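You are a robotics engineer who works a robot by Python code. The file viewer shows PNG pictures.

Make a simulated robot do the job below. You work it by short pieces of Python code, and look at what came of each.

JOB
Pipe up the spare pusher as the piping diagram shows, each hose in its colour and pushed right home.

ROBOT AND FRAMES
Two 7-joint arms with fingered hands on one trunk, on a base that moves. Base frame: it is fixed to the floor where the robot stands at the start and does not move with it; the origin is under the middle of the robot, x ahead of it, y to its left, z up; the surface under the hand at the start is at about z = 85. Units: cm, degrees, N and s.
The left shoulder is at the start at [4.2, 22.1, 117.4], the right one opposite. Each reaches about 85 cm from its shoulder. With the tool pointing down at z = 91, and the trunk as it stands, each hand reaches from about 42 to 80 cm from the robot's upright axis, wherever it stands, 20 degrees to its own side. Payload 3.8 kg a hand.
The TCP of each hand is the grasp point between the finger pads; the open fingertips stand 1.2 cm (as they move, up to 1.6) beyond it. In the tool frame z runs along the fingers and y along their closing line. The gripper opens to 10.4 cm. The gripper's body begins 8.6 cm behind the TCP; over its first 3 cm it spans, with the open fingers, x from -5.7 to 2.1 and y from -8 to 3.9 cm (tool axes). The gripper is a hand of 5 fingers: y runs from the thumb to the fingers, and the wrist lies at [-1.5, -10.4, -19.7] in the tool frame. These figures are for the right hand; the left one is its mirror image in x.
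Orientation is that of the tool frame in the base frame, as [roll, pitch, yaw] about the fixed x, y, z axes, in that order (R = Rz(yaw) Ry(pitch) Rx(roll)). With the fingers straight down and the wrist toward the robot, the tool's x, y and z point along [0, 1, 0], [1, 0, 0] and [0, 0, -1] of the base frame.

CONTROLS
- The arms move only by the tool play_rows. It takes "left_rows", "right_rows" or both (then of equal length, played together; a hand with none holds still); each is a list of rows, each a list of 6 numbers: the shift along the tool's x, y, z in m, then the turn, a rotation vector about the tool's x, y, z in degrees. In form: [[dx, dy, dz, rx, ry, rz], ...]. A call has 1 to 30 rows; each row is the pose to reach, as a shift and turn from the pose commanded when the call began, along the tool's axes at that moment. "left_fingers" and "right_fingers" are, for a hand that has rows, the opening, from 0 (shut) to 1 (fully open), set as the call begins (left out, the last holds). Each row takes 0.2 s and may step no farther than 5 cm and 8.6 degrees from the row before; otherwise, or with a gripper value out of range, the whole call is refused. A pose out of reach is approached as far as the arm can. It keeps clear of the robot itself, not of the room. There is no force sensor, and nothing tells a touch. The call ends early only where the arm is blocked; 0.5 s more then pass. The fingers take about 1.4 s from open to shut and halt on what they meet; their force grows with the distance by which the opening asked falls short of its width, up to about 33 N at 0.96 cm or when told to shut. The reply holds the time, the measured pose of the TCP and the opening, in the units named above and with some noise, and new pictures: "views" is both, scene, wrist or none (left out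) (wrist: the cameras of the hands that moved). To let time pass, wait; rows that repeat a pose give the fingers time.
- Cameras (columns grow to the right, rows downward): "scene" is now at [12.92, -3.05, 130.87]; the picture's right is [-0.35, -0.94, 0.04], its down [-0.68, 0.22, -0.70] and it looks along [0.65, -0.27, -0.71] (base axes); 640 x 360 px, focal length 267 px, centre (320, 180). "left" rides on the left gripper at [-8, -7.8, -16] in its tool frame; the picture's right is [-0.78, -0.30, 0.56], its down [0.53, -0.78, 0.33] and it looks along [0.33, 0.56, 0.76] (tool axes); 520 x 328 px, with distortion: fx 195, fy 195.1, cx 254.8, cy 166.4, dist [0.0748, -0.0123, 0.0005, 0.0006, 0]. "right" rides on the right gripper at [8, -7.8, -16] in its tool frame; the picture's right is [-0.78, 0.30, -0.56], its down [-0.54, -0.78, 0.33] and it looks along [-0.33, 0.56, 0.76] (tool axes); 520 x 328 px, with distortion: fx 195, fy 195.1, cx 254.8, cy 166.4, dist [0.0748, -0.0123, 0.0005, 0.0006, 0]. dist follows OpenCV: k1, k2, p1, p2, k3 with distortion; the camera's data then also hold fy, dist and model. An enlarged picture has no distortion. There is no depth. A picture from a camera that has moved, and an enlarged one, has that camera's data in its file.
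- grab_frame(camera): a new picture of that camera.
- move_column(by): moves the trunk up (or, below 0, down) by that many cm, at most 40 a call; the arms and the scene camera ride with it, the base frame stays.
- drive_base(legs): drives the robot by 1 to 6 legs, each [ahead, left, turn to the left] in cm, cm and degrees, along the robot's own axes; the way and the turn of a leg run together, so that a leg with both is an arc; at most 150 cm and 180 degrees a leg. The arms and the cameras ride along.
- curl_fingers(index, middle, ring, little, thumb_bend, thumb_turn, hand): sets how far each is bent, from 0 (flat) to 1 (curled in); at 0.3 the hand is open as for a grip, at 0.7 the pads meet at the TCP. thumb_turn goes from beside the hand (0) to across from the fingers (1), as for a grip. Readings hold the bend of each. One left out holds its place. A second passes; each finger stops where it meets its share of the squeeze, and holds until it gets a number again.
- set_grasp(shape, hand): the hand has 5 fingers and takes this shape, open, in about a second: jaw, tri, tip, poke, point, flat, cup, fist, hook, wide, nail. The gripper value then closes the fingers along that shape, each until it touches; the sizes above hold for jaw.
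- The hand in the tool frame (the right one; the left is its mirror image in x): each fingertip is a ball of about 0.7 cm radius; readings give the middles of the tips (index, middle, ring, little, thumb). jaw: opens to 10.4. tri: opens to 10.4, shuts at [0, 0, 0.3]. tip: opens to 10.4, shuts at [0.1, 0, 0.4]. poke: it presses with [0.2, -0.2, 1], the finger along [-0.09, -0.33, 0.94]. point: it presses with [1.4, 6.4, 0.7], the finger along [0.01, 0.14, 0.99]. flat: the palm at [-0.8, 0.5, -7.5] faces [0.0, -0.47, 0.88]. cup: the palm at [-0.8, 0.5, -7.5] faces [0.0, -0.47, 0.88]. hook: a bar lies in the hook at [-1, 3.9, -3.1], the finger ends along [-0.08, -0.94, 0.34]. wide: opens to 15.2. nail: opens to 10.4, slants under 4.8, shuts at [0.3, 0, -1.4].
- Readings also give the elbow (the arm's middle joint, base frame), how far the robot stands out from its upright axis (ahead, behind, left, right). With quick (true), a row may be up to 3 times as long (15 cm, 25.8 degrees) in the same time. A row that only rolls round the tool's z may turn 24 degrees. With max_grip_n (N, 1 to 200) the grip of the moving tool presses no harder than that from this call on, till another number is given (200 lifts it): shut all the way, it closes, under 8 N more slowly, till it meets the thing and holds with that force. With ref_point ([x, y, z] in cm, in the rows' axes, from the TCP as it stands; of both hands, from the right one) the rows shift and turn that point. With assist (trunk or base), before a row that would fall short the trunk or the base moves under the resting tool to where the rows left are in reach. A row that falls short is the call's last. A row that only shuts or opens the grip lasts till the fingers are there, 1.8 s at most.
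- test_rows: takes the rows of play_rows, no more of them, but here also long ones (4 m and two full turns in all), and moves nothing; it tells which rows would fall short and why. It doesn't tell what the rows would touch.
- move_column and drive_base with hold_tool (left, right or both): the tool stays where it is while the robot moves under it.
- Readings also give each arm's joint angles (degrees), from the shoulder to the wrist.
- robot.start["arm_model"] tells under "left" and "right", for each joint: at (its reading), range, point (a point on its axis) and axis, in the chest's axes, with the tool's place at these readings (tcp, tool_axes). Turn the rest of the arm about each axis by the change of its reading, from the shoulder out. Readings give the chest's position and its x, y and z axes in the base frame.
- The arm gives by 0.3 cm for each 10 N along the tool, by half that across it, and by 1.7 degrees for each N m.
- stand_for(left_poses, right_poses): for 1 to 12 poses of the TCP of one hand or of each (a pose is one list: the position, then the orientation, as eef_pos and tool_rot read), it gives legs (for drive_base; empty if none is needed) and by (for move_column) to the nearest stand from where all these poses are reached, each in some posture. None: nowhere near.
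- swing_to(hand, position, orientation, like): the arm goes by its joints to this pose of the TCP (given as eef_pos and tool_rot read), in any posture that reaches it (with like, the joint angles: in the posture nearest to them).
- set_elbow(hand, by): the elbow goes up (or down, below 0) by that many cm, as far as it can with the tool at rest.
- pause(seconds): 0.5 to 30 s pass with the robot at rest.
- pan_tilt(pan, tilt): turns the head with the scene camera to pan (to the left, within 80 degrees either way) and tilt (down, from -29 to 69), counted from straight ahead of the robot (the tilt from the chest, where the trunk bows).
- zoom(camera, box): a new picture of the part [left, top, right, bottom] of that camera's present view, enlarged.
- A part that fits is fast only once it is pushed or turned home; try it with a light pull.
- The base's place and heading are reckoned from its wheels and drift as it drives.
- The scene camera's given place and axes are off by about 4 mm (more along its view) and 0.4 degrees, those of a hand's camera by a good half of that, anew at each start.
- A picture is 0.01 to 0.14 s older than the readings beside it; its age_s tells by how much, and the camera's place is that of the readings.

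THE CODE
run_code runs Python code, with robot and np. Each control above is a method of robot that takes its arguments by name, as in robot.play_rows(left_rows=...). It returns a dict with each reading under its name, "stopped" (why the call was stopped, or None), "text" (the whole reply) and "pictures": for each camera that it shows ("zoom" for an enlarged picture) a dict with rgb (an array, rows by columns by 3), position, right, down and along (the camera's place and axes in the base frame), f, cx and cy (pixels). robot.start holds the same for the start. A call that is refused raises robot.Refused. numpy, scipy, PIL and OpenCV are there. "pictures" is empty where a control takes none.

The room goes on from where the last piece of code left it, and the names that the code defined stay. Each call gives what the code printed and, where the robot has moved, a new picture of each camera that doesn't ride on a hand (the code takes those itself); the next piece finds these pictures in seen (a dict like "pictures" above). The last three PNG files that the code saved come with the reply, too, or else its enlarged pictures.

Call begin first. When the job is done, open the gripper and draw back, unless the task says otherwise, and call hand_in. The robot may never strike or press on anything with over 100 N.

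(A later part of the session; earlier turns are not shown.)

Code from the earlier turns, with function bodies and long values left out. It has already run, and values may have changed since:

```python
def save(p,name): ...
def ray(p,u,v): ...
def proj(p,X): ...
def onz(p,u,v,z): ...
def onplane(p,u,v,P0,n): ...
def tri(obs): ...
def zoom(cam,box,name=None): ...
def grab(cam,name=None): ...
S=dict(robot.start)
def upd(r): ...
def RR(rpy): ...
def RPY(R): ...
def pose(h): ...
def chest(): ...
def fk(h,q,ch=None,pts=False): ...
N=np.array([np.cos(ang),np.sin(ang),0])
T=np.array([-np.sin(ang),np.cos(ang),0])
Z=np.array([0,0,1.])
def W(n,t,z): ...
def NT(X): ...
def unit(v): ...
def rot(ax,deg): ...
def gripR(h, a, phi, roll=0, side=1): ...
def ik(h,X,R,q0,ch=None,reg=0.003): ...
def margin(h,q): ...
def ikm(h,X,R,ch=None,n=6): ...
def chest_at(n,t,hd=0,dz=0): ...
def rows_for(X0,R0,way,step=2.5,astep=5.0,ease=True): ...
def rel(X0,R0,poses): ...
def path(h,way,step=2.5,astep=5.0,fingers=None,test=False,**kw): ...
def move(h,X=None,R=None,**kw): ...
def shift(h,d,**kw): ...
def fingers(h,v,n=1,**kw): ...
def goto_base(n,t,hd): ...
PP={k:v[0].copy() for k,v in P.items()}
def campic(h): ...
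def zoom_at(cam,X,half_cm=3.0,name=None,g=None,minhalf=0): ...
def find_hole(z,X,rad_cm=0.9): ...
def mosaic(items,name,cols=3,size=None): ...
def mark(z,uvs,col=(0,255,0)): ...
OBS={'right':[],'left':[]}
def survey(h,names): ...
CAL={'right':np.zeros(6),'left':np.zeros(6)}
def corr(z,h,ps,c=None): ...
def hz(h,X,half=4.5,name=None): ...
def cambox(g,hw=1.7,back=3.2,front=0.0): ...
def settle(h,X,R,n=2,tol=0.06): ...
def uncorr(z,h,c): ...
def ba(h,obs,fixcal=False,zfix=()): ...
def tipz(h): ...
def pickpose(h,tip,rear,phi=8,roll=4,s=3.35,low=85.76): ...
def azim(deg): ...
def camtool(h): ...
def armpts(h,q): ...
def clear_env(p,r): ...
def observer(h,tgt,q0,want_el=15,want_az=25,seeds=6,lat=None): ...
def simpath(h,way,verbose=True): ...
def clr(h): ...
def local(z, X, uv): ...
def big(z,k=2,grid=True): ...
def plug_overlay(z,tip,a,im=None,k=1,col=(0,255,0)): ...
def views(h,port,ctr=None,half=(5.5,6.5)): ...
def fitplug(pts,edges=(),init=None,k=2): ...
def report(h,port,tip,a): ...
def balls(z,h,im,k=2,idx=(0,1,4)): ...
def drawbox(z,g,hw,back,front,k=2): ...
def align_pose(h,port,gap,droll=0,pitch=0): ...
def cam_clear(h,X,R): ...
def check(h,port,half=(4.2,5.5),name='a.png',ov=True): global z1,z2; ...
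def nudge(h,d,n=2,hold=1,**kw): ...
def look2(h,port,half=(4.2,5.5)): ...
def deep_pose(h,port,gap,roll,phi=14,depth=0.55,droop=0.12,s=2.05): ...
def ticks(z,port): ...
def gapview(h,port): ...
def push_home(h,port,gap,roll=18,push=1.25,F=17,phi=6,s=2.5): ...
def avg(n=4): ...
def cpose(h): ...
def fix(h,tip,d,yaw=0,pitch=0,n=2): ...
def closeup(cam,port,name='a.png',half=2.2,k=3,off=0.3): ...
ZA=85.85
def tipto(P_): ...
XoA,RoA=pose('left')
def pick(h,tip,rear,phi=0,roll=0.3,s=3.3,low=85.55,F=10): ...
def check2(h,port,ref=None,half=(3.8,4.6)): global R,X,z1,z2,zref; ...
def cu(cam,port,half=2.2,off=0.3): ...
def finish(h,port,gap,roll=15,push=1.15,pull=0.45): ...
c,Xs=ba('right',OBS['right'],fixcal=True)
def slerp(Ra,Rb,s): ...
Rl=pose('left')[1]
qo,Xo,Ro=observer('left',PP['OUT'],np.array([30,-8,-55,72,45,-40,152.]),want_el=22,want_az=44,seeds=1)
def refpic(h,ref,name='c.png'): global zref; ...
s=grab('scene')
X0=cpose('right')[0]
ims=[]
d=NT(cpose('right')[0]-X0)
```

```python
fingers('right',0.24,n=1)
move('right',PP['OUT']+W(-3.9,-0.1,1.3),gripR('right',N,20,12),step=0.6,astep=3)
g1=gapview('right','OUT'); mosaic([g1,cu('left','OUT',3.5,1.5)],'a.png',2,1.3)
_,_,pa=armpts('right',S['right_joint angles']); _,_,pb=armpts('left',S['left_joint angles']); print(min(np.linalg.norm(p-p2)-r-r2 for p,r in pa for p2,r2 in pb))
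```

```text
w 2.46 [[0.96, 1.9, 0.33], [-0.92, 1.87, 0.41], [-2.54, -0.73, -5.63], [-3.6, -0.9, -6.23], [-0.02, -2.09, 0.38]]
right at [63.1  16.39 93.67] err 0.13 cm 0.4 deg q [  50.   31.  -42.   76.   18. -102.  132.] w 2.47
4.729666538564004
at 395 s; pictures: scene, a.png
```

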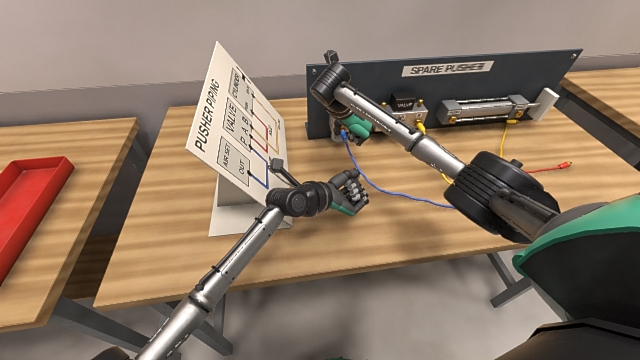

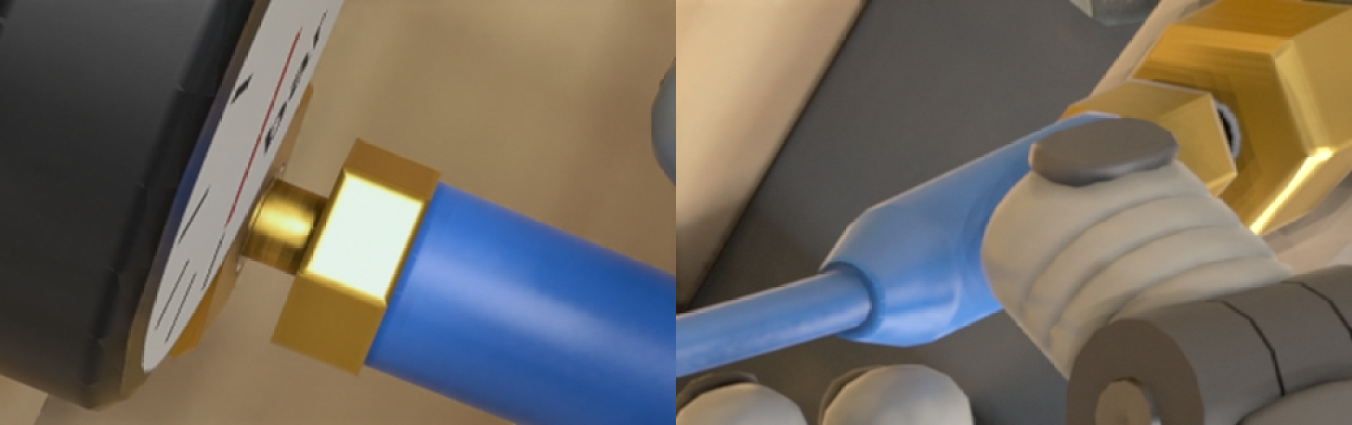

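```python
Xd,d=push_home('right','OUT',0.55,roll=15,push=1.45,phi=7,s=2.45)
mosaic([cu('left','OUT',3.5,1.5),look2('right','OUT')[0]],'a.png',2,1.3); print(S['chest position'])
```

```text
[64.07 16.28 92.68] cam max n 73.7 min z 110.3
right at [64.1  16.31 92.78] err 0.11 cm 0.1 deg q [  58.   25.  -41.   58.   24. -102.  118.] w 2.47
settled [64.1  16.23 92.73] [ 0.03 -0.05  0.05] 0.44
w 0.8 [[0.94, 0.94, 0.47], [-0.85, 0.67, 0.18], [-2.48, -0.76, -5.91], [-3.65, -0.79, -6.48], [-0.01, -1.49, 0.24]]
closed [-0.01 -0.05  0.03]
nudged [1.45 0.   0.  ] moved [ 0.75 -0.22  0.04] w 0.45 [0.84, 0.9, 0.6] [-0.92, 0.53, 0.26] [-0.2, -1.51, 0.27]
  from start [ 0.73 -0.27  0.07] deficit 0.72
[5.07, 32.95, 125.97]
at 400 s; pictures: scene, a.png
```

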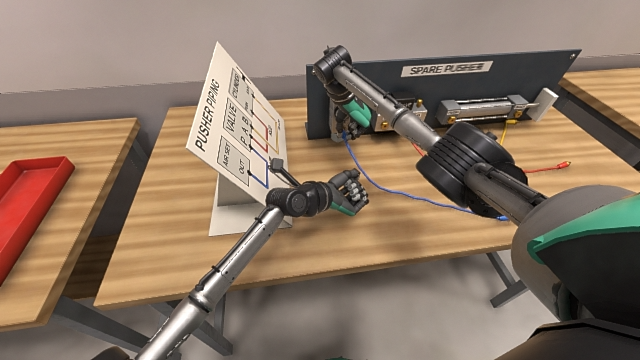

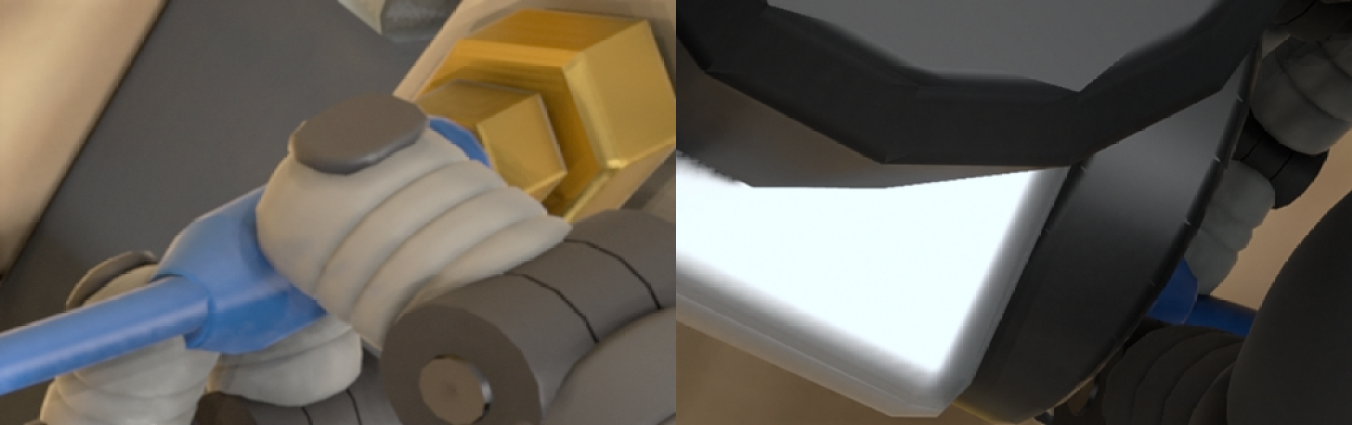

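```python
nudge('right',0.4*N,2,hold=0); d=NT(pose('right')[0]-Xd); print(d,S['chest position'])
nudge('right',-(1.85-d[0]+0.45)*N,3,hold=0); print('pull',NT(pose('right')[0]-Xd),S['chest position'])
nudge('right',0.3*N,1,hold=0)
fingers('right',0.24,n=1)
move('right',PP['OUT']+W(-3.9,-0.1,1.6),gripR('right',N,22,5),step=0.6,astep=3)
g2=gapview('right','OUT'); mosaic([g2,cu('left','OUT',3.5,1.5)],'a.png',2,1.3)
```

```text
nudged [0.4 0.  0. ] moved [ 0.04 -0.01 -0.02] w 0.45 [0.84, 0.9, 0.6] [-1.14, 0.45, 0.29] [-0.31, -1.55, 0.32]
[ 0.78 -0.28  0.05] [4.82, 32.9, 125.91]
nudged [-1.52 -0.   -0.  ] moved [-0.26 -0.03 -0.02] w 0.44 [0.84, 0.9, 0.6] [-0.99, 0.47, 0.3] [-0.08, -1.42, 0.32]
pull [ 0.52 -0.31  0.03] [5.48, 32.79, 125.98]
nudged [ 0.3 -0.   0. ] moved [ 0.03 -0.   -0.01] w 0.44 [0.84, 0.9, 0.6] [-0.99, 0.47, 0.3] [-0.08, -1.42, 0.32]
w 2.67 [[0.92, 1.95, 0.37], [-0.86, 1.93, 0.34], [-2.55, -0.67, -5.56], [-3.58, -0.79, -6.22], [-0.03, -2.03, 0.27]]
right at [63.19 16.42 94.05] err 0.02 cm 0.4 deg q [  51.   30.  -46.   77.   13. -104.  133.] w 2.65
at 405 s; pictures: scene, a.png
```

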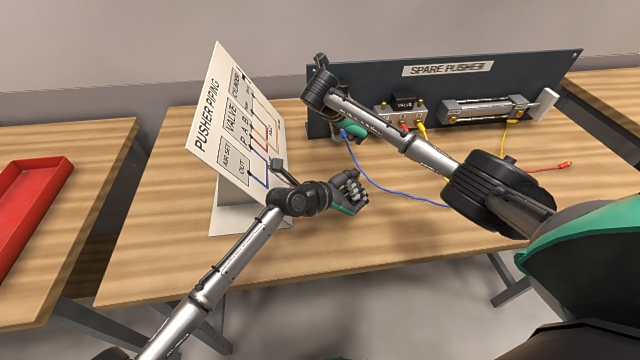

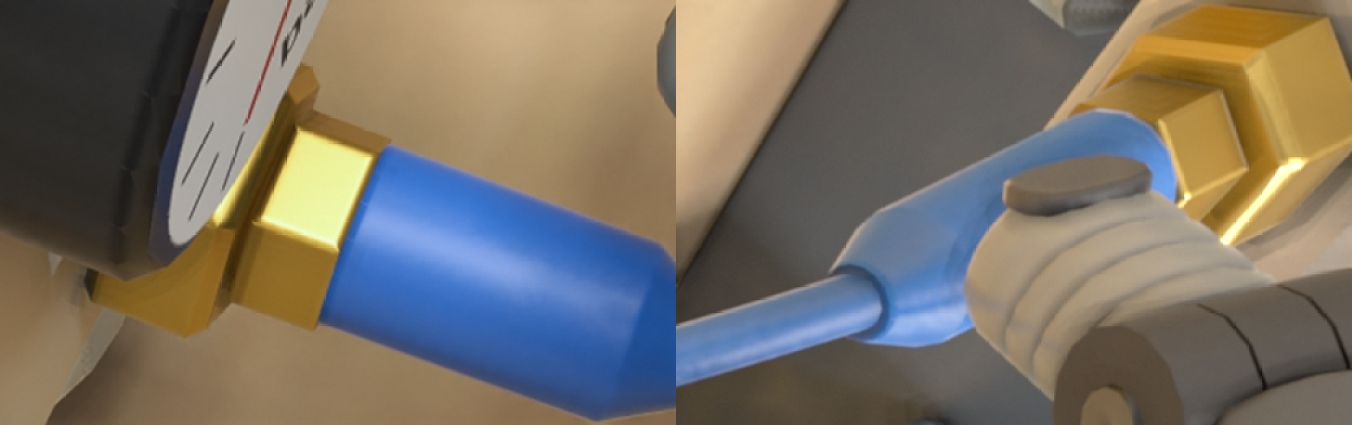

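```python
path('left',[(Xo+W(-4,2,2),Ro),(W(38,24,104),slerp(Rl,Ro,0.3))],step=2.5,astep=6)
X,R=pose('right')
path('right',[(X-1.5*N+5*Z,R),(W(54,6,104),gripR('right',azim(45),5,5)),(W(52,-2,106),gripR('right',azim(70),0,0))],step=2.5,astep=6)
print(NT(S['right_elbow']),NT(S['left_elbow']))
Rld=gripR('left',-T,0)
way=[(W(44,24,110),slerp(pose('left')[1],Rld,0.5)),(W(48,24,112),Rld)]
simpath('left',way); print(path('left',way,test=True)[:300])
```

```text
left at [ 38.08  24.   104.16] err 0.18 cm 0.4 deg q [ 15.  16. -56. 121.   4. -44. 145.] w 9.62
right at [ 51.95  -1.92 106.1 ] err 0.14 cm 0.4 deg q [ 32.  96. -32. 115.  62. -65.  63.] w 2.65
[ 13.11 -15.86 128.46] [ 1.74 62.49 98.35]
[ 39.25  23.97 105.31] [ 25.  17. -58. 120.  13. -52. 138.] e 0.0 env 8.1(1) other 19.5
[ 40.43  23.98 106.48] [ 34.  16. -58. 119.  21. -60. 130.] e 0.0 env 8.1(1) other 18.2
[ 41.62  23.99 107.66] [ 43.  15. -59. 115.  27. -66. 122.] e 0.0 env 8.5(1) other 16.9
[ 42.81  23.99 108.83] [ 51.  12. -60. 111.  33. -72. 114.] e 0.0 env 9.5(1) other 15.6
[ 44.  24. 110.] [ 59.   9. -61. 106.  38. -78. 106.] e 0.0 env 10.8(1) other 14.4
[ 44.8  24.  110.4] [ 65.   6. -63. 101.  41. -82.  98.] e 0.0 env 12.1(1) other 13.7
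[ 45.6  24.  110.8] [ 71.   3. -65.  95.  42. -85.  90.] e 0.0 env 12.9(6) other 12.9
[ 46.4  24.  111.2] [ 76.  -1. -68.  89.  44. -88.  82.] e 0.0 env 13.6(0) other 11.0
[ 47.2  24.  111.6] [ 81.  -5. -70.  83.  44. -90.  74.] e 0.0 env 14.4(0) other 8.9
[ 48.  24. 112.] [ 86.  -9. -73.  77.  45. -92.  66.] e 0.0 env 14.0(0) other 7.1
every row is in reach
left fingertips at the last pose, as now bent (base frame): [[51.9, 9.7, 117.8], [52.2, 11.3, 117.7], [52.3, 12.8, 118.3], [52.6, 14.0, 118.7], [53.8, 7.8, 114.0]]
at 412 s; pictures: scene
```

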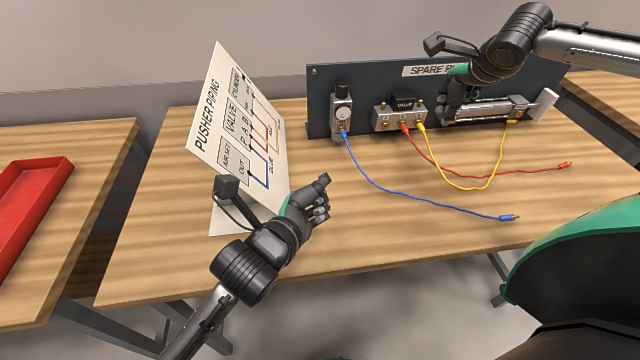

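```python
upd(robot.set_elbow(hand='right',by=-16)); print(S['right_joint angles'])
goto_base(-2,-18,-16)
print(NT(pose('left')[0]),NT(pose('right')[0]))
way=[(W(40,-20,108),slerp(pose('left')[1],Rld,0.35)),(W(48,-2,104),Rld)]
simpath('left',way); print(path('left',way,test=True)[:300])
upd(robot.pan_tilt(pan=12,tilt=50))
```

```text
[131.3, 94.2, -125.8, 114.9, 58.1, -72.5, 58.4]
base [ -1.78 -17.18   0.  ] -15.799999999999999
[ 28.54 -44.86 104.11] [ 28.32 -74.42 106.03]
[ 30.84 -39.89 104.89] [ 21.  27. -53. 129.  16. -51. 141.] e 0.0 env 10.5(8) other 24.3
[ 33.13 -34.91 105.67] [ 25.  38. -48. 134.  28. -54. 136.] e 0.0 env 12.2(8) other 28.2
[ 35.42 -29.94 106.44] [ 28.  49. -43. 137.  41. -55. 130.] e 0.0 env 15.4(0) other 32.5
[ 37.71 -24.97 107.22] [ 30.  59. -38. 137.  54. -54. 121.] e 0.0 env 16.6(0) other 37.0
[ 40. -20. 108.] [ 31.  69. -33. 136.  67. -54. 110.] e 0.0 env 17.7(0) other 41.8
[ 41.33 -17.   107.33] [ 35.  71. -33. 134.  69. -61. 102.] e 0.0 env 17.6(0) other 44.9
[ 42.67 -14.   106.67] [ 38.  72. -34. 133.  68. -67.  94.] e 0.0 env 17.4(0) other 47.9
[ 44. -11. 106.] [ 41.  73. -35. 132.  66. -73.  86.] e 0.0 env 16.8(0) other 48.8
[ 45.33  -8.   105.33] [ 43.  74. -37. 131.  62. -77.  79.] e 0.0 env 15.5(0) other 48.7
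[ 46.67  -5.   104.67] [ 44.  75. -39. 131.  56. -80.  72.] e 0.0 env 14.2(0) other 48.9
[ 48.  -2. 104.] [ 44.  76. -41. 131.  49. -82.  65.] e 0.0 env 13.0(0) other 49.4
every row is in reach
left fingertips at the last pose, as now bent (base frame): [[44.9, -15.3, 109.8], [45.2, -13.7, 109.7], [45.3, -12.2, 110.3], [45.6, -11.0, 110.7], [46.8, -17.2, 106.0]]
at 422 s; pictures: scene
```

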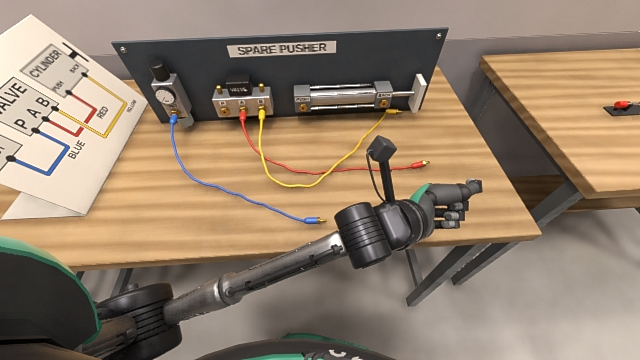

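```python
path('left',way,step=3,astep=7)
upd(robot.set_grasp(shape='tri',hand='left')); fingers('left',0.27)
upd(robot.set_elbow(hand='left',by=-12)); print(NT(S['left_elbow']),S['left_joint angles'],NT(S['right_elbow']))
PP['BACK']=W(67.05,-39.6,92.48); PP['PUSH']=W(67.05,-17.4,92.48)
outs=[]; OBS['left']=[]
g,o=survey('left',['P','PUSH','BACK']); outs+=o
for X_,az,ph,ro in((W(54,2,100),-45,20,-8),(W(54,8,100),-15,30,-15),(W(55,-12,100),-35,25,-10),(W(52,-22,100),-80,10,0),(W(57,-8,100),-75,10,0)):
    move('left',X_,gripR('left',azim(az),ph,ro),step=3,astep=7); g,o=survey('left',['P','PUSH','BACK']); outs+=o
mosaic(outs,'a.png',5,0.5)
c,Xs=ba('left',OBS['left'])
print([o['k'] for o in OBS['left']])
for k,v in Xs.items(): print(k,NT(v))
```

```text
left at [ 47.86  -1.82 104.14] err 0.27 cm 0.2 deg q [ 44.  76. -41. 131.  49. -82.  66.] w 9.62
w 2.73 [[-0.86, 1.86, 0.4], [0.92, 1.93, 0.39], [2.58, -0.72, -5.58], [3.67, -0.86, -6.21], [0.03, -1.91, 0.25]]
[ 20.35  22.83 107.88] [18.8, 51.1, -8.3, 131.0, 34.8, -98.3, 47.6] [-12.31 -67.95 123.8 ]
left at [ 54.15   2.15 100.04] err 0.21 cm 0.3 deg q [  16.   38.   -2.  118.   20. -100.   81.] w 2.83
Traceback (most recent call last):
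  File "code111", line 9, in <module>
    move('left',X_,gripR('left',azim(az),ph,ro),step=3,astep=7); g,o=survey('left',['P','PUSH','BACK']); outs+=o
    ~~~~^^^^^^^^^^^^^^^^^^^^^^^^^^^^^^^^^^^^^^^^^^^^^^^^^^^^^^^
  File "code12", line 33, in move
    return path(h,[(X0 if X is None else np.array(X,float),R0 if R is None else R)],**kw)
  File "code12", line 24, in path
    r=upd(robot.play_rows(**a))
          ~~~~~~~~~~~~~~~^^^^^
Refused: row 3 steps farther than a row can; nothing moved
at 433 s; pictures: scene, 860_zoom.png, 863_zoom.png, 864_zoom.png
```

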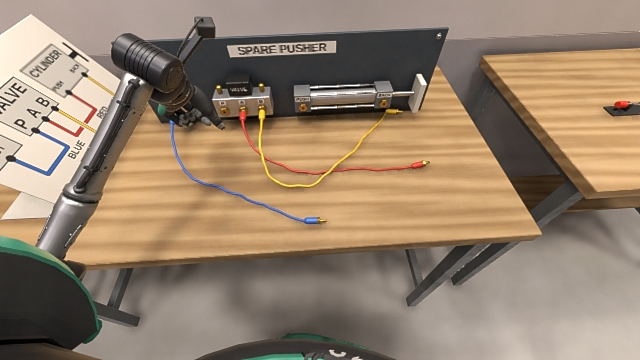

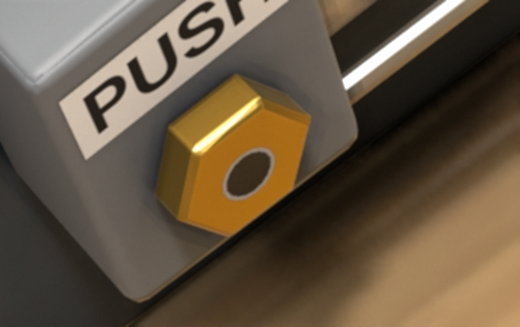

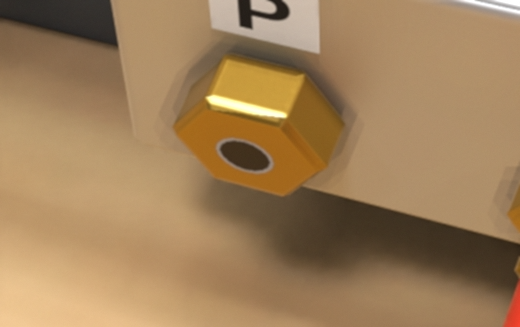

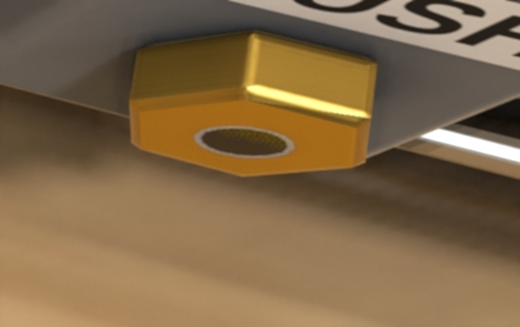

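```python
for X_,az,ph,ro in((W(54,8,100),-15,30,-15),(W(55,-12,100),-35,25,-10),(W(52,-22,100),-80,10,0),(W(57,-8,100),-75,10,0)):
    move('left',X_,gripR('left',azim(az),ph,ro),step=3,astep=6); g,o=survey('left',['P','PUSH','BACK']); outs+=o
mosaic(outs,'a.png',5,0.5)
c,Xs=ba('left',OBS['left'])
print([o['k'] for o in OBS['left']])
for k,v in Xs.items(): print(k,NT(v))
print(NT(S['left_elbow']))
```

```text
left at [ 53.99   7.85 100.05] err 0.16 cm 0.5 deg q [  10.   32.    7.  121.    8. -105.  103.] w 2.83
left at [ 54.99 -12.13 100.03] err 0.13 cm 0.3 deg q [  31.   22.  -23.  111.    2. -108.  100.] w 2.83
left at [ 52.14 -21.8   99.89] err 0.27 cm 0.6 deg q [ 41.  23. -39. 108.  12. -98.  68.] w 2.83
left at [57.07 -7.92 99.73] err 0.29 cm 0.4 deg q [ 33.  38. -24. 109.  22. -91.  61.] w 2.83
cal [ 0.04  0.01 -0.03 -0.06  0.21  0.38] res [0.02 0.03 0.07 0.03 0.01 0.02 0.15 0.   0.62]
['PUSH', 'P', 'PUSH', 'P', 'P', 'PUSH', 'PUSH', 'BACK', 'PUSH']
BACK [ 67.11 -39.2   92.36]
P [67.23  3.98 92.38]
PUSH [ 67.22 -17.16  92.4 ]
[ 24.59  15.91 106.1 ]
at 441 s; pictures: scene, a.png
```

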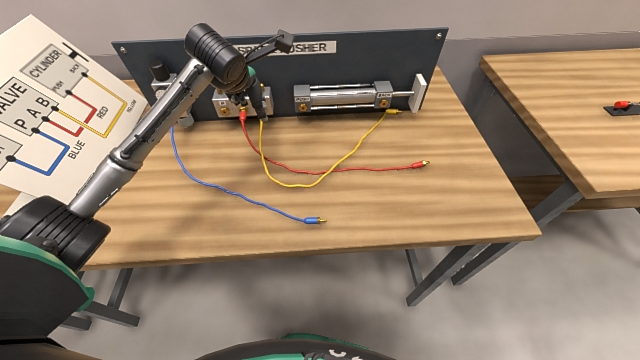

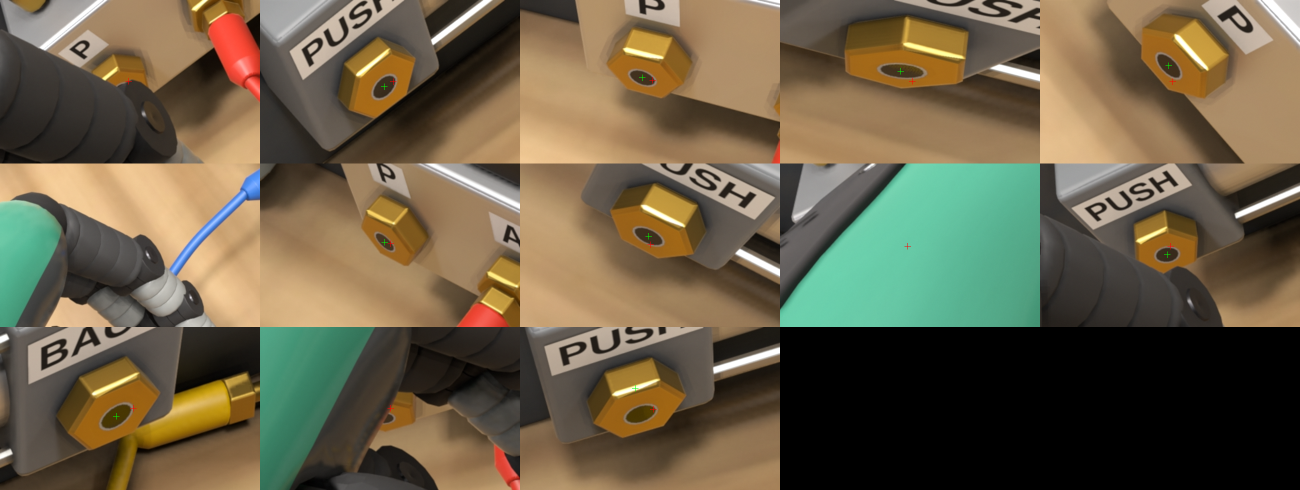

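```python
del OBS['left'][8]
ZAsave=ZA; ZA=92.47
c,Xs=ba('left',OBS['left'],zfix=('P','PUSH','BACK')); ZA=ZAsave; CAL['left']=c
for k,v in Xs.items(): print(k,NT(v)); PP[k]=v
upd(robot.set_grasp(shape='fist',hand='right'))
def mirrorR(R):
    M=np.eye(3)-2*np.outer(T,T); return M@R@np.diag([-1,1,1])
RoR=mirrorR(RoA); print(NT(RoR[:,2]),NT(RoR[:,1]))
Xst=W(40,-36,108)
q,e=ik('right',Xst,RoR,np.array([20,25,-50,120,0,-35,135.])); print(q,e)
try:
    upd(robot.swing_to(hand='right',position=[float(v) for v in Xst],orientation=[float(v) for v in RPY(RoR)],like=[float(v) for v in q]))
except robot.Refused as ex: print('refused',ex)
print(S['right_joint angles'],NT(S['right_elbow']),NT(pose('right')[0]))
```

```text
cal [ 0.03  0.09 -0.14  0.04  0.29  0.31] res [0.06 0.01 0.04 0.02 0.01 0.04 0.08 0.  ]
BACK [ 67.08 -39.11  92.47]
P [67.17  4.03 92.46]
PUSH [ 67.15 -17.07  92.47]
[0.5  0.86 0.05] [ 0.81 -0.45 -0.38]
[ 14.76  61.48 -36.1  129.05  18.67 -15.88 146.96] 0.0017850796991660505
[14.9, 61.4, -35.7, 129.4, 20.6, -16.5, 145.2] [ -6.87 -64.75 110.14] [ 40.12 -35.93 108.07]
at 446 s; pictures: scene
```

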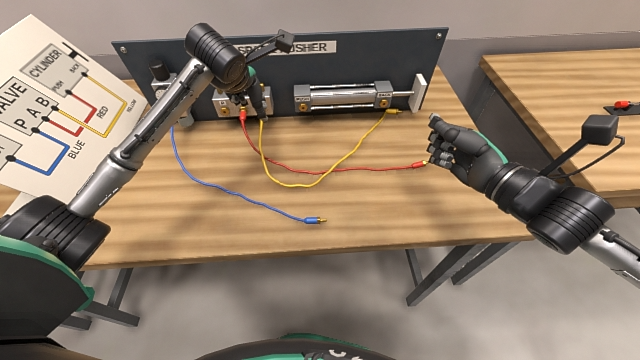

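```python
s=seen['scene']; c=onz(s,314,220,85.5); print(NT(c))
Rb=gripR('left',-T,0)
way=[(W(45,-10,99),Rb),(c+W(1.5,3,8.5),Rb)]
print(path('left',way+[(c+0.6*Z,Rb)],test=True)[:300])
path('left',way,step=2.5); print(NT(S['left_elbow']))
za=hz('left',c+0.3*Z,4.5,'a.png')
X,R=cpose('left'); S['left_eef_pos']=X; S['left_tool_rot']=RPY(R)
z=hz('left',X,5); mosaic([balls(z,'left',big(z))],'b.png',1)
```

```text
[ 36.31 -18.53  85.5 ]
every row is in reach
left fingertips at the last pose, as now bent (base frame): [[31.6, -29.1, 85.8], [32.0, -27.4, 85.8], [29.7, -25.2, 91.8], [30.0, -24.0, 92.4], [27.6, -27.2, 86.0]]
left at [ 37.4  -15.81  94.51] err 0.71 cm 0.4 deg q [  22.   37.  -45.  136.    6. -105.   68.] w 2.83
[ 20.38  15.85 102.48]
at 449 s; pictures: scene, a.png, b.png
```

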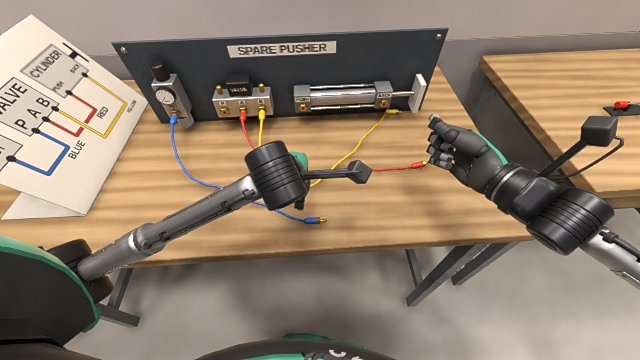

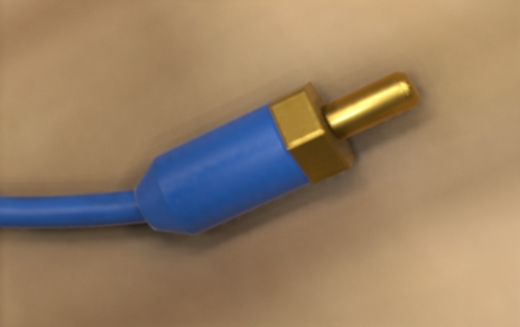

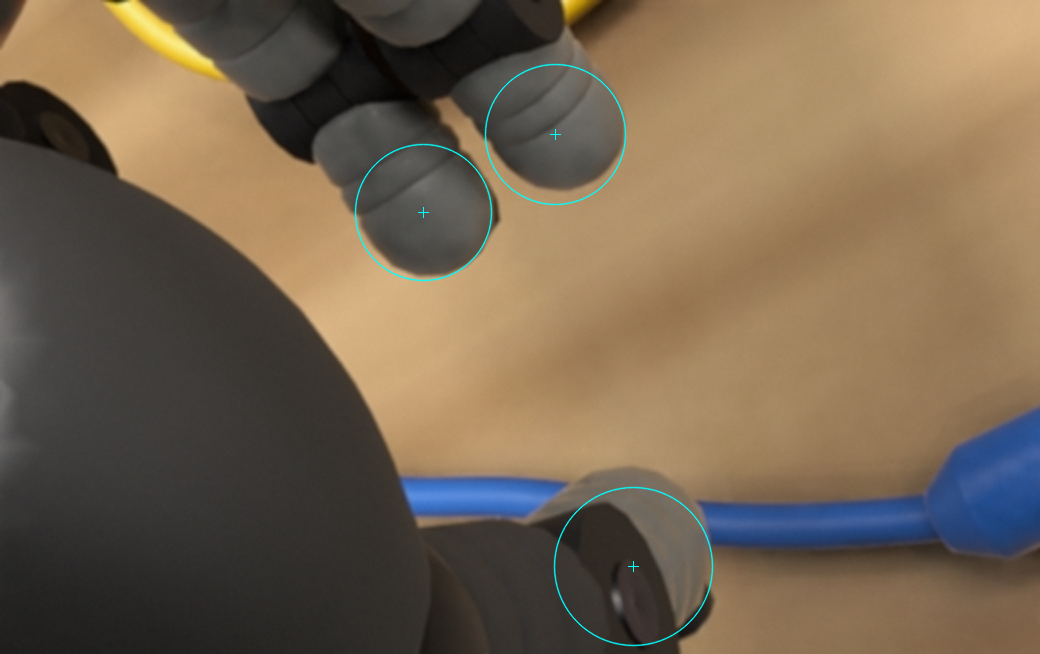

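```python
tip=onz(za,410,88,ZA); rear=onz(za,143,203,ZA); print(NT(tip),NT(rear),np.linalg.norm(tip-rear))
ims=pick('left',tip,rear,s=3.4)
mosaic(ims,'a.png',2,1.2)
```

```text
[ 36.4  -21.17  85.85] [ 36.75 -16.09  85.85] 5.083764724148057
tip heights [85.57 85.55 85.69]
left at [ 36.62 -17.83  88.4 ] err 0.37 cm 0.4 deg q [ 18.  36. -51. 129.   0. -94.  68.] w 2.83
left at [ 36.86 -17.68  86.87] err 0.27 cm 0.4 deg q [ 17.  37. -52. 128.  -2. -91.  70.] w 2.83
settled [ 36.62 -17.74  86.64] [-0.02  0.04 -0.12] 0.39
nudged [ 0.   0.  -0.8] moved [-0.09  0.08 -0.49] w 2.79 [-0.79, 2.12, 0.38] [0.92, 2.14, 0.38] [-0.01, -2.13, 0.3]
[-0.11  0.12  0.19] [85.78 85.79 85.84] elbow [ 17.58  16.14 101.  ]
w 0.54 [[-0.91, 0.84, 0.41], [0.87, 1.11, 0.44], [2.47, -0.72, -5.45], [3.73, -0.86, -6.12], [-0.02, -1.76, 0.37]]
[-0.22 -0.12  0.44] [86.   85.97 86.02]
at 454 s; pictures: scene, a.png
```

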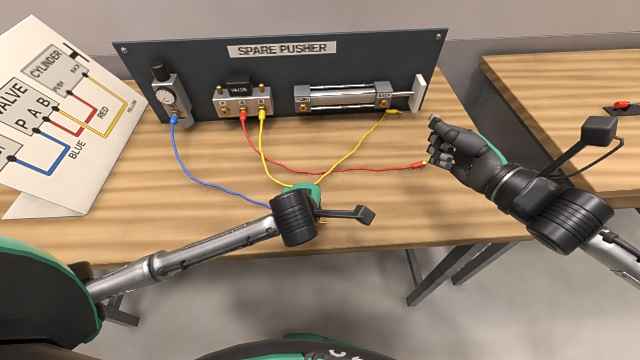

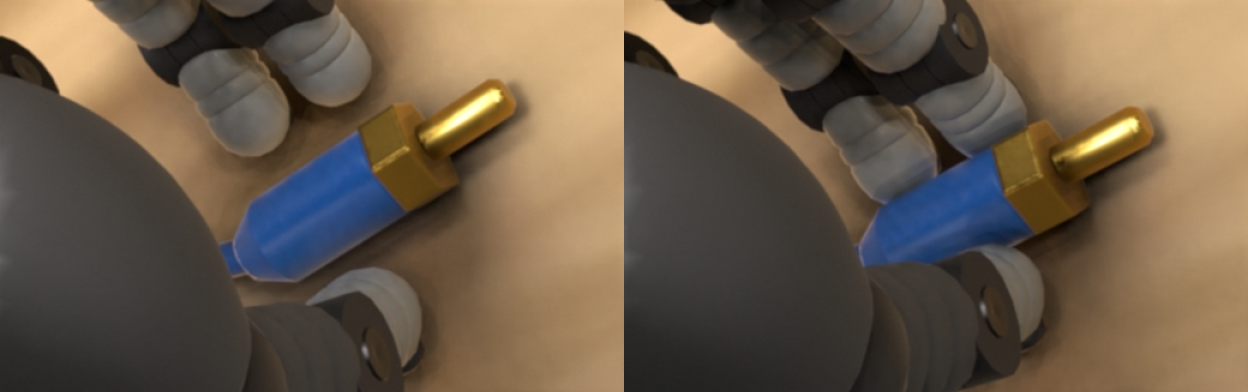

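```python
Xc,Rc=cpose('left'); print(NT(Xc),NT(pose('left')[0]),NT(ims[0]['position']),NT(ims[1]['position']))
fingers('left',0.19,n=1); print(NT(cpose('left')[0]),NT(pose('left')[0]))
nudge('left',-0.12*N+0.02*Z,1,hold=0)
fingers('left',0,max_grip_n=10,n=2); print(NT(cpose('left')[0]),NT(pose('left')[0]),tipz('left'))
mosaic([ims[1],hz('left',pose('left')[0],5)],'a.png',2,1.2)
```

```text
[ 36.59 -18.01  86.41] [ 36.41 -17.9   86.4 ] [ 28.24 -25.29 102.36] [ 28.22 -25.4  102.5 ]
w 2.28 [[-0.89, 1.62, 0.35], [0.91, 1.68, 0.43], [2.47, -0.75, -5.62], [3.58, -0.84, -6.15], [0.05, -1.91, 0.22]]
[ 36.62 -17.78  86.35] [ 36.52 -17.7   86.26]
nudged [-0.12  0.    0.02] moved [-0.07  0.   -0.14] w 1.92 [-0.81, 1.4, 0.29] [0.86, 1.42, 0.3] [-0.01, -1.54, 0.13]
w 1.39 [[-0.88, 1.21, 0.32], [0.87, 1.25, 0.31], [2.5, -0.55, -6.48], [3.7, -0.62, -6.99], [-0.01, -1.42, 0.14]]
[ 36.4  -17.8   86.16] [ 36.4  -17.72  86.17] [85.86 85.87 86.02]
at 457 s; pictures: scene, a.png
```

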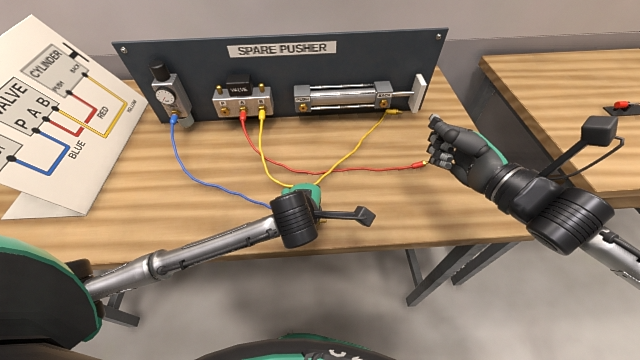

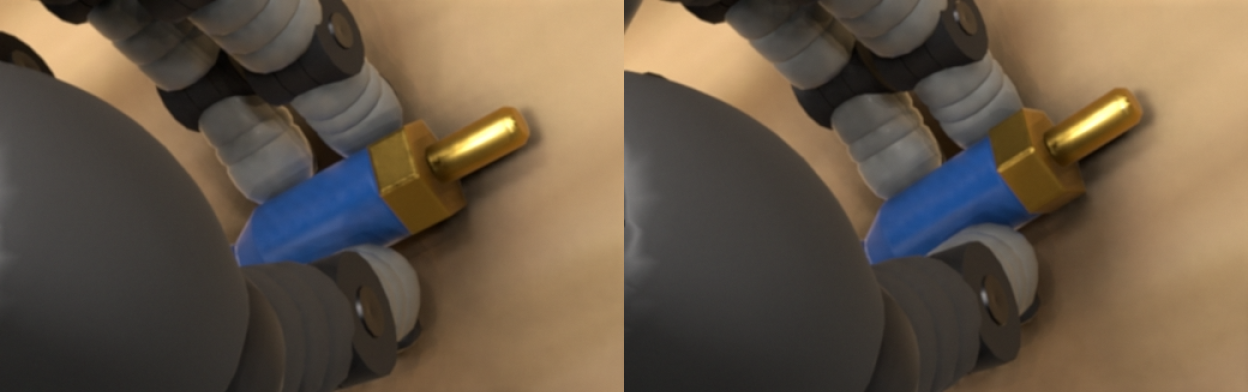

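```python
Ri=gripR('left',N,2,-17)
X,R=pose('left')
path('left',[(X+3*Z+1*T,R),(W(42,-6,93),gripR('left',azim(-62),2,-5)),(W(52,1,94),gripR('left',azim(-30),2,-11)),(W(61,4.5,92.8),Ri)],step=2.2,astep=6)
print(NT(S['left_elbow']))
Xo=W(53,-14.5,97.5)
way=[(W(44,-24,104),RoR),(Xo,RoR)]
simpath('right',way); print(path('right',way,test=True)[:200])
```

```text
left at [60.89  4.5  92.66] err 0.18 cm 0.3 deg q [  43.   26.  -14.   73.   10. -113.  104.] w 1.36
[ 28.27  10.03 106.67]
[ 41.42 -31.9  106.56] [ 16.  51. -40. 127.  15. -22. 143.] e 0.0 env 14.4(0) other 29.1
[ 42.71 -27.95 105.28] [ 17.  42. -43. 124.  10. -25. 141.] e 0.0 env 13.2(0) other 25.5
[ 44. -24. 104.] [ 17.  33. -46. 120.   4. -28. 139.] e 0.0 env 11.9(0) other 22.1
[ 47.   -20.83 101.83] [ 20.  24. -49. 110.   1. -26. 138.] e 0.0 env 9.7(0) other 19.1
[ 50.   -17.67  99.67] [ 22.  16. -50.  99.  -2. -23. 137.] e 0.0 env 7.5(0) other 16.4
[ 53.  -14.5  97.5] [ 25.   7. -50.  87.  -6. -19. 137.] e 0.0 env 5.4(0) other 12.7
every row is in reach
right fingertips at the last pose, as now bent (base frame): [[42.7, -32.2, 98.2], [42.3, -31.6, 96.8], [41.4, -31.3, 95.5], [40.8, -31.2, 94.4], [47.3, -31.6, 98.8]]
at 461 s; pictures: scene
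```

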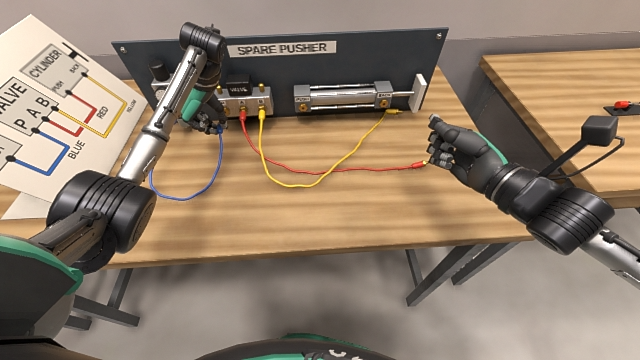

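```python
path('right',way,step=3)
X,R=cpose('left')
z1,z2=views('left','P',X+R@np.array([-2.3,-0.3,.3]),(4.8,5.8))
mosaic([big(z1)],'a.png',1); mosaic([big(z2)],'b.png',1); mosaic([grab('left'),grab('right')],'c.png',2)
```

```text
right at [ 52.85 -14.72  97.93] err 0.51 cm 0.4 deg q [ 24.   7. -50.  88.  -5. -19. 136.] w 9.59
observer offset [ 0.1  -0.17 -0.17]
at 464 s; pictures: scene, a.png, b.png, c.png
```

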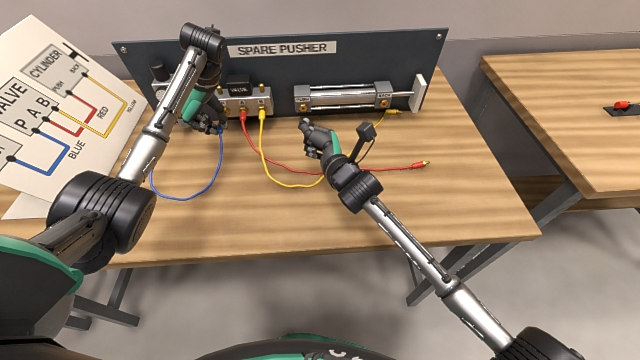

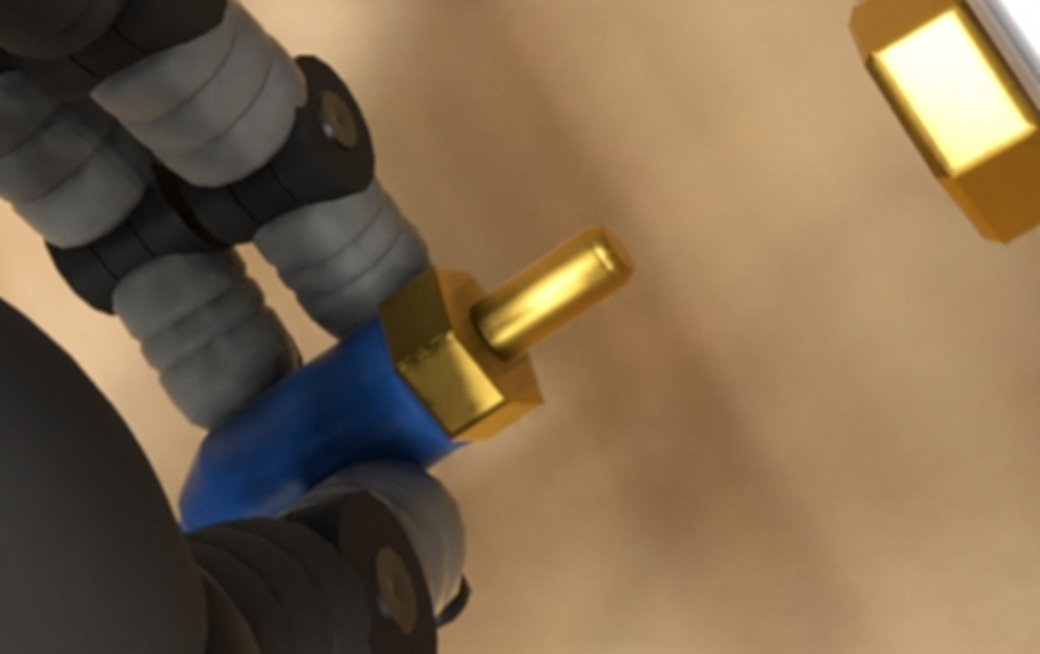

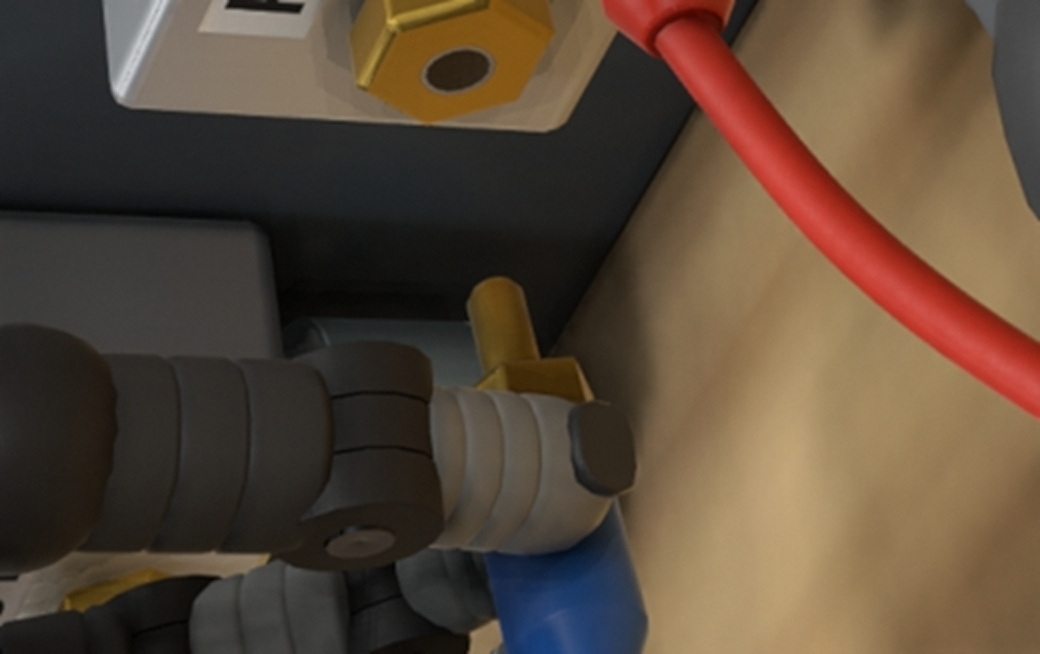

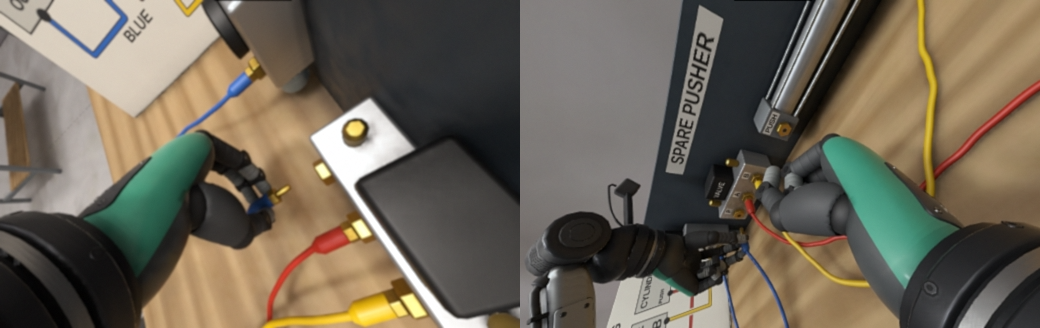

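```python
z1c,e=local(z1,PP['P']+Z,(905/2,119/2)); print('own',NT(e))
z2c,e=local(z2,PP['P'],(457/2,70/2)); print('side',NT(e))
tip,a=fitplug([(z1c,(615,252),0),(z1c,(499,330),1.45),(z2c,(495,296),0)],[(z1c,(320,356),.74),(z1c,(230,417),.74),(z1c,(445,457),.74),(z2c,(636,570),.74),(z2c,(495,600),.74),(z2c,(645,612),.74),(z2c,(537,350),.31),(z2c,(481,365),.31)],init=(X+R@np.array([-3.3,0,.4]),N))
S['left_eef_pos']=X; S['left_tool_rot']=RPY(R)
report('left','P',tip,a)
mosaic([plug_overlay(z1c,tip,a,k=2),plug_overlay(z2c,tip,a,k=2)],'a.png',2,0.7)
```

```text
own [ 0.05 -0.05 -0.01]
side [-0.01  0.   -0.01]
res max 0.048
tip-port (n,t,z) [-2.85  0.43 -0.18] yaw 2.3 pitch 2.7 | in tool [-3.37  0.06  0.43] [-1.    0.03 -0.02]
at 464 s; pictures: a.png
```

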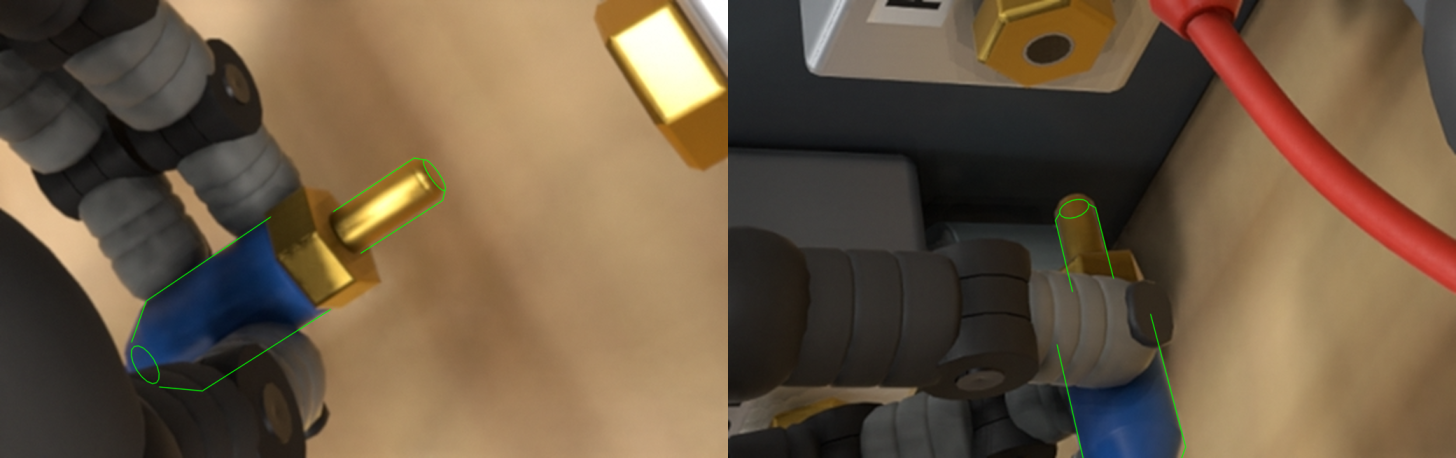

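```python
fix('left',tip,W(1.2,-0.45,0.18),yaw=-2,pitch=-0.7)
nudge('left',1.15*N,4,hold=0)
check2('left','P',half=(3.8,4.6))
```

```text
wanted [ 1.21 -0.33  0.22] got [ 1.28 -0.44  0.18]
nudged [ 1.15 -0.    0.  ] moved [1.19 0.14 0.02] w 1.25 [-0.83, 1.29, 0.43] [0.9, 1.23, 0.37] [0.06, -1.31, 0.15]
tip-port (n,t,z) [-0.33 -0.05  0.02] yaw 0.3 pitch 1.9 | in tool [-3.37  0.06  0.43] [-1.    0.03 -0.02]
at 466 s; pictures: scene, a.png, b.png
```

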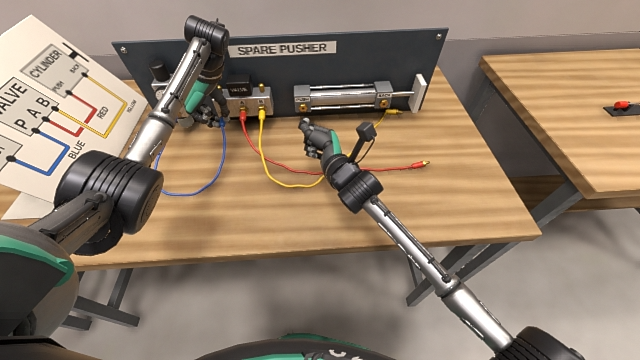

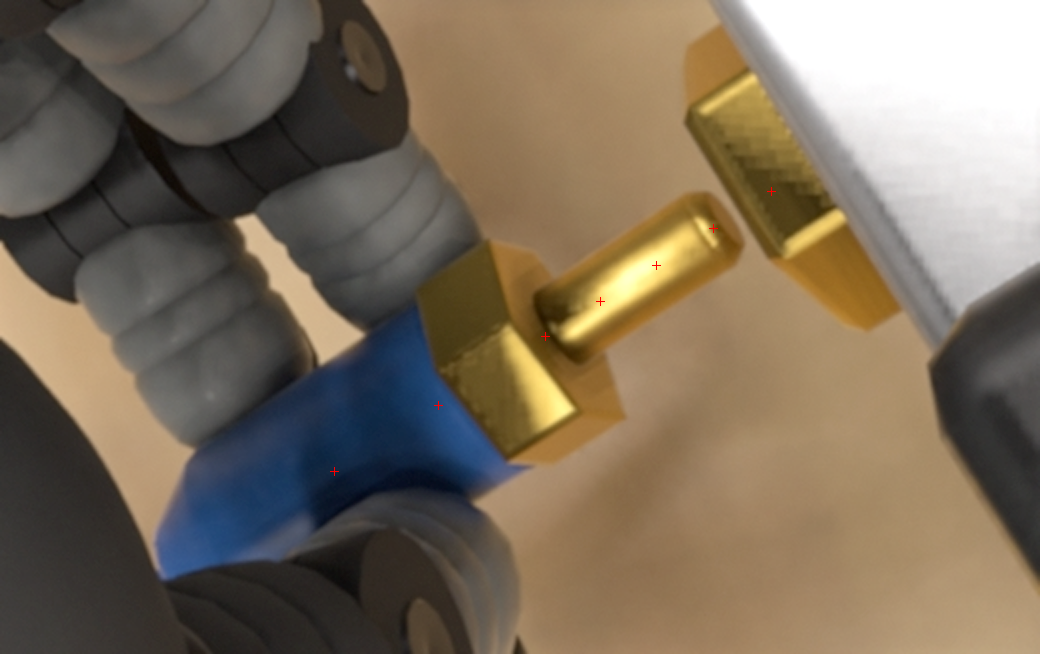

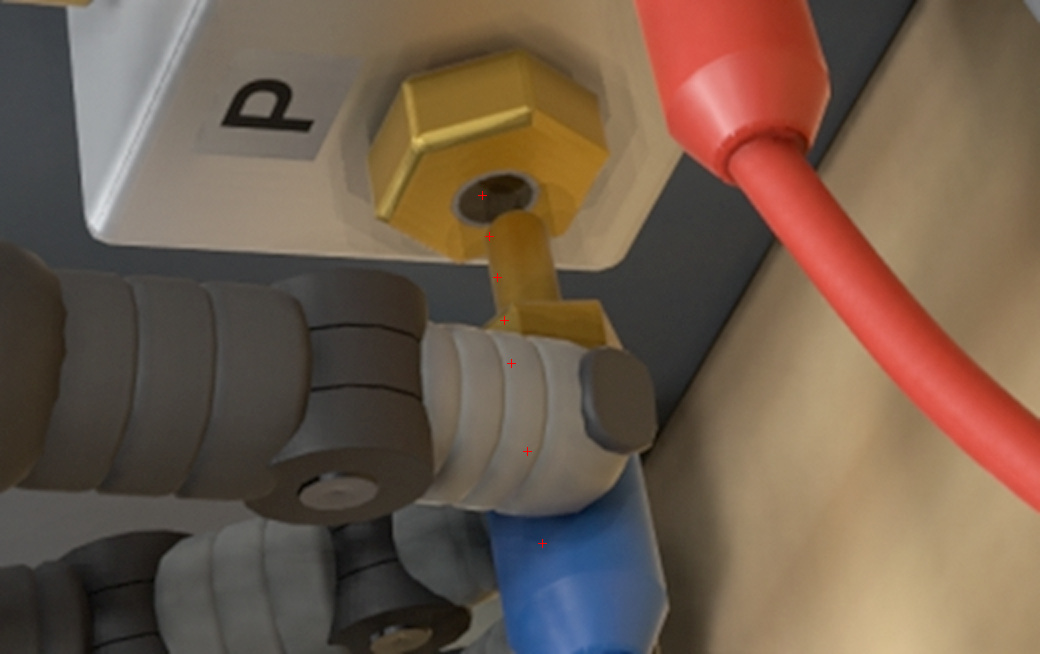

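```python
z1c,e=local(z1,PP['P']+Z,(731/2,190/2)); print('own',NT(e))
z2c,e=local(z2,PP['P'],(496/2,200/2)); print('side',NT(e))
tip,a=fitplug([(z1c,(722,220),0),(z1c,(566,325),1.45),(z2c,(517,232),0)],[(z1c,(340,354),.74),(z1c,(230,428),.74),(z1c,(500,481),.74),(z2c,(655,540),.74),(z2c,(500,570),.74),(z2c,(556,290),.31),(z2c,(494,295),.31)],init=(X+R@np.array([-3.3,0,.4]),N))
report('left','P',tip,a)
d=NT(PP['P']-tip); ims=[]
if abs(d[1])<0.3 and abs(d[2])<0.3:
    nudge('left',W(0.15,d[1],d[2]),2,hold=0); ims.append(cu('right','P',2.0))
    nudge('left',W(0.2,0,0),2,hold=0); ims.append(cu('right','P',2.0)); ims.append(hz('left',PP['P']-0.7*N,2.2))
    mosaic(ims,'a.png',2,1.3)
```

```text
own [ 0.02  0.   -0.  ]
side [0.05 0.02 0.13]
res max 0.032
tip-port (n,t,z) [-0.4   0.03 -0.14] yaw 0.1 pitch 0.9 | in tool [-3.29  0.19  0.56] [-1.    0.03 -0.  ]
nudged [ 0.15 -0.03  0.14] moved [0.01 0.   0.06] w 1.25 [-0.83, 1.29, 0.43] [0.9, 1.23, 0.37] [0.06, -1.31, 0.15]
nudged [0.2 0.  0. ] moved [0.34 0.11 0.08] w 1.25 [-0.83, 1.29, 0.43] [0.9, 1.23, 0.37] [0.06, -1.31, 0.15]
at 467 s; pictures: scene, a.png
```

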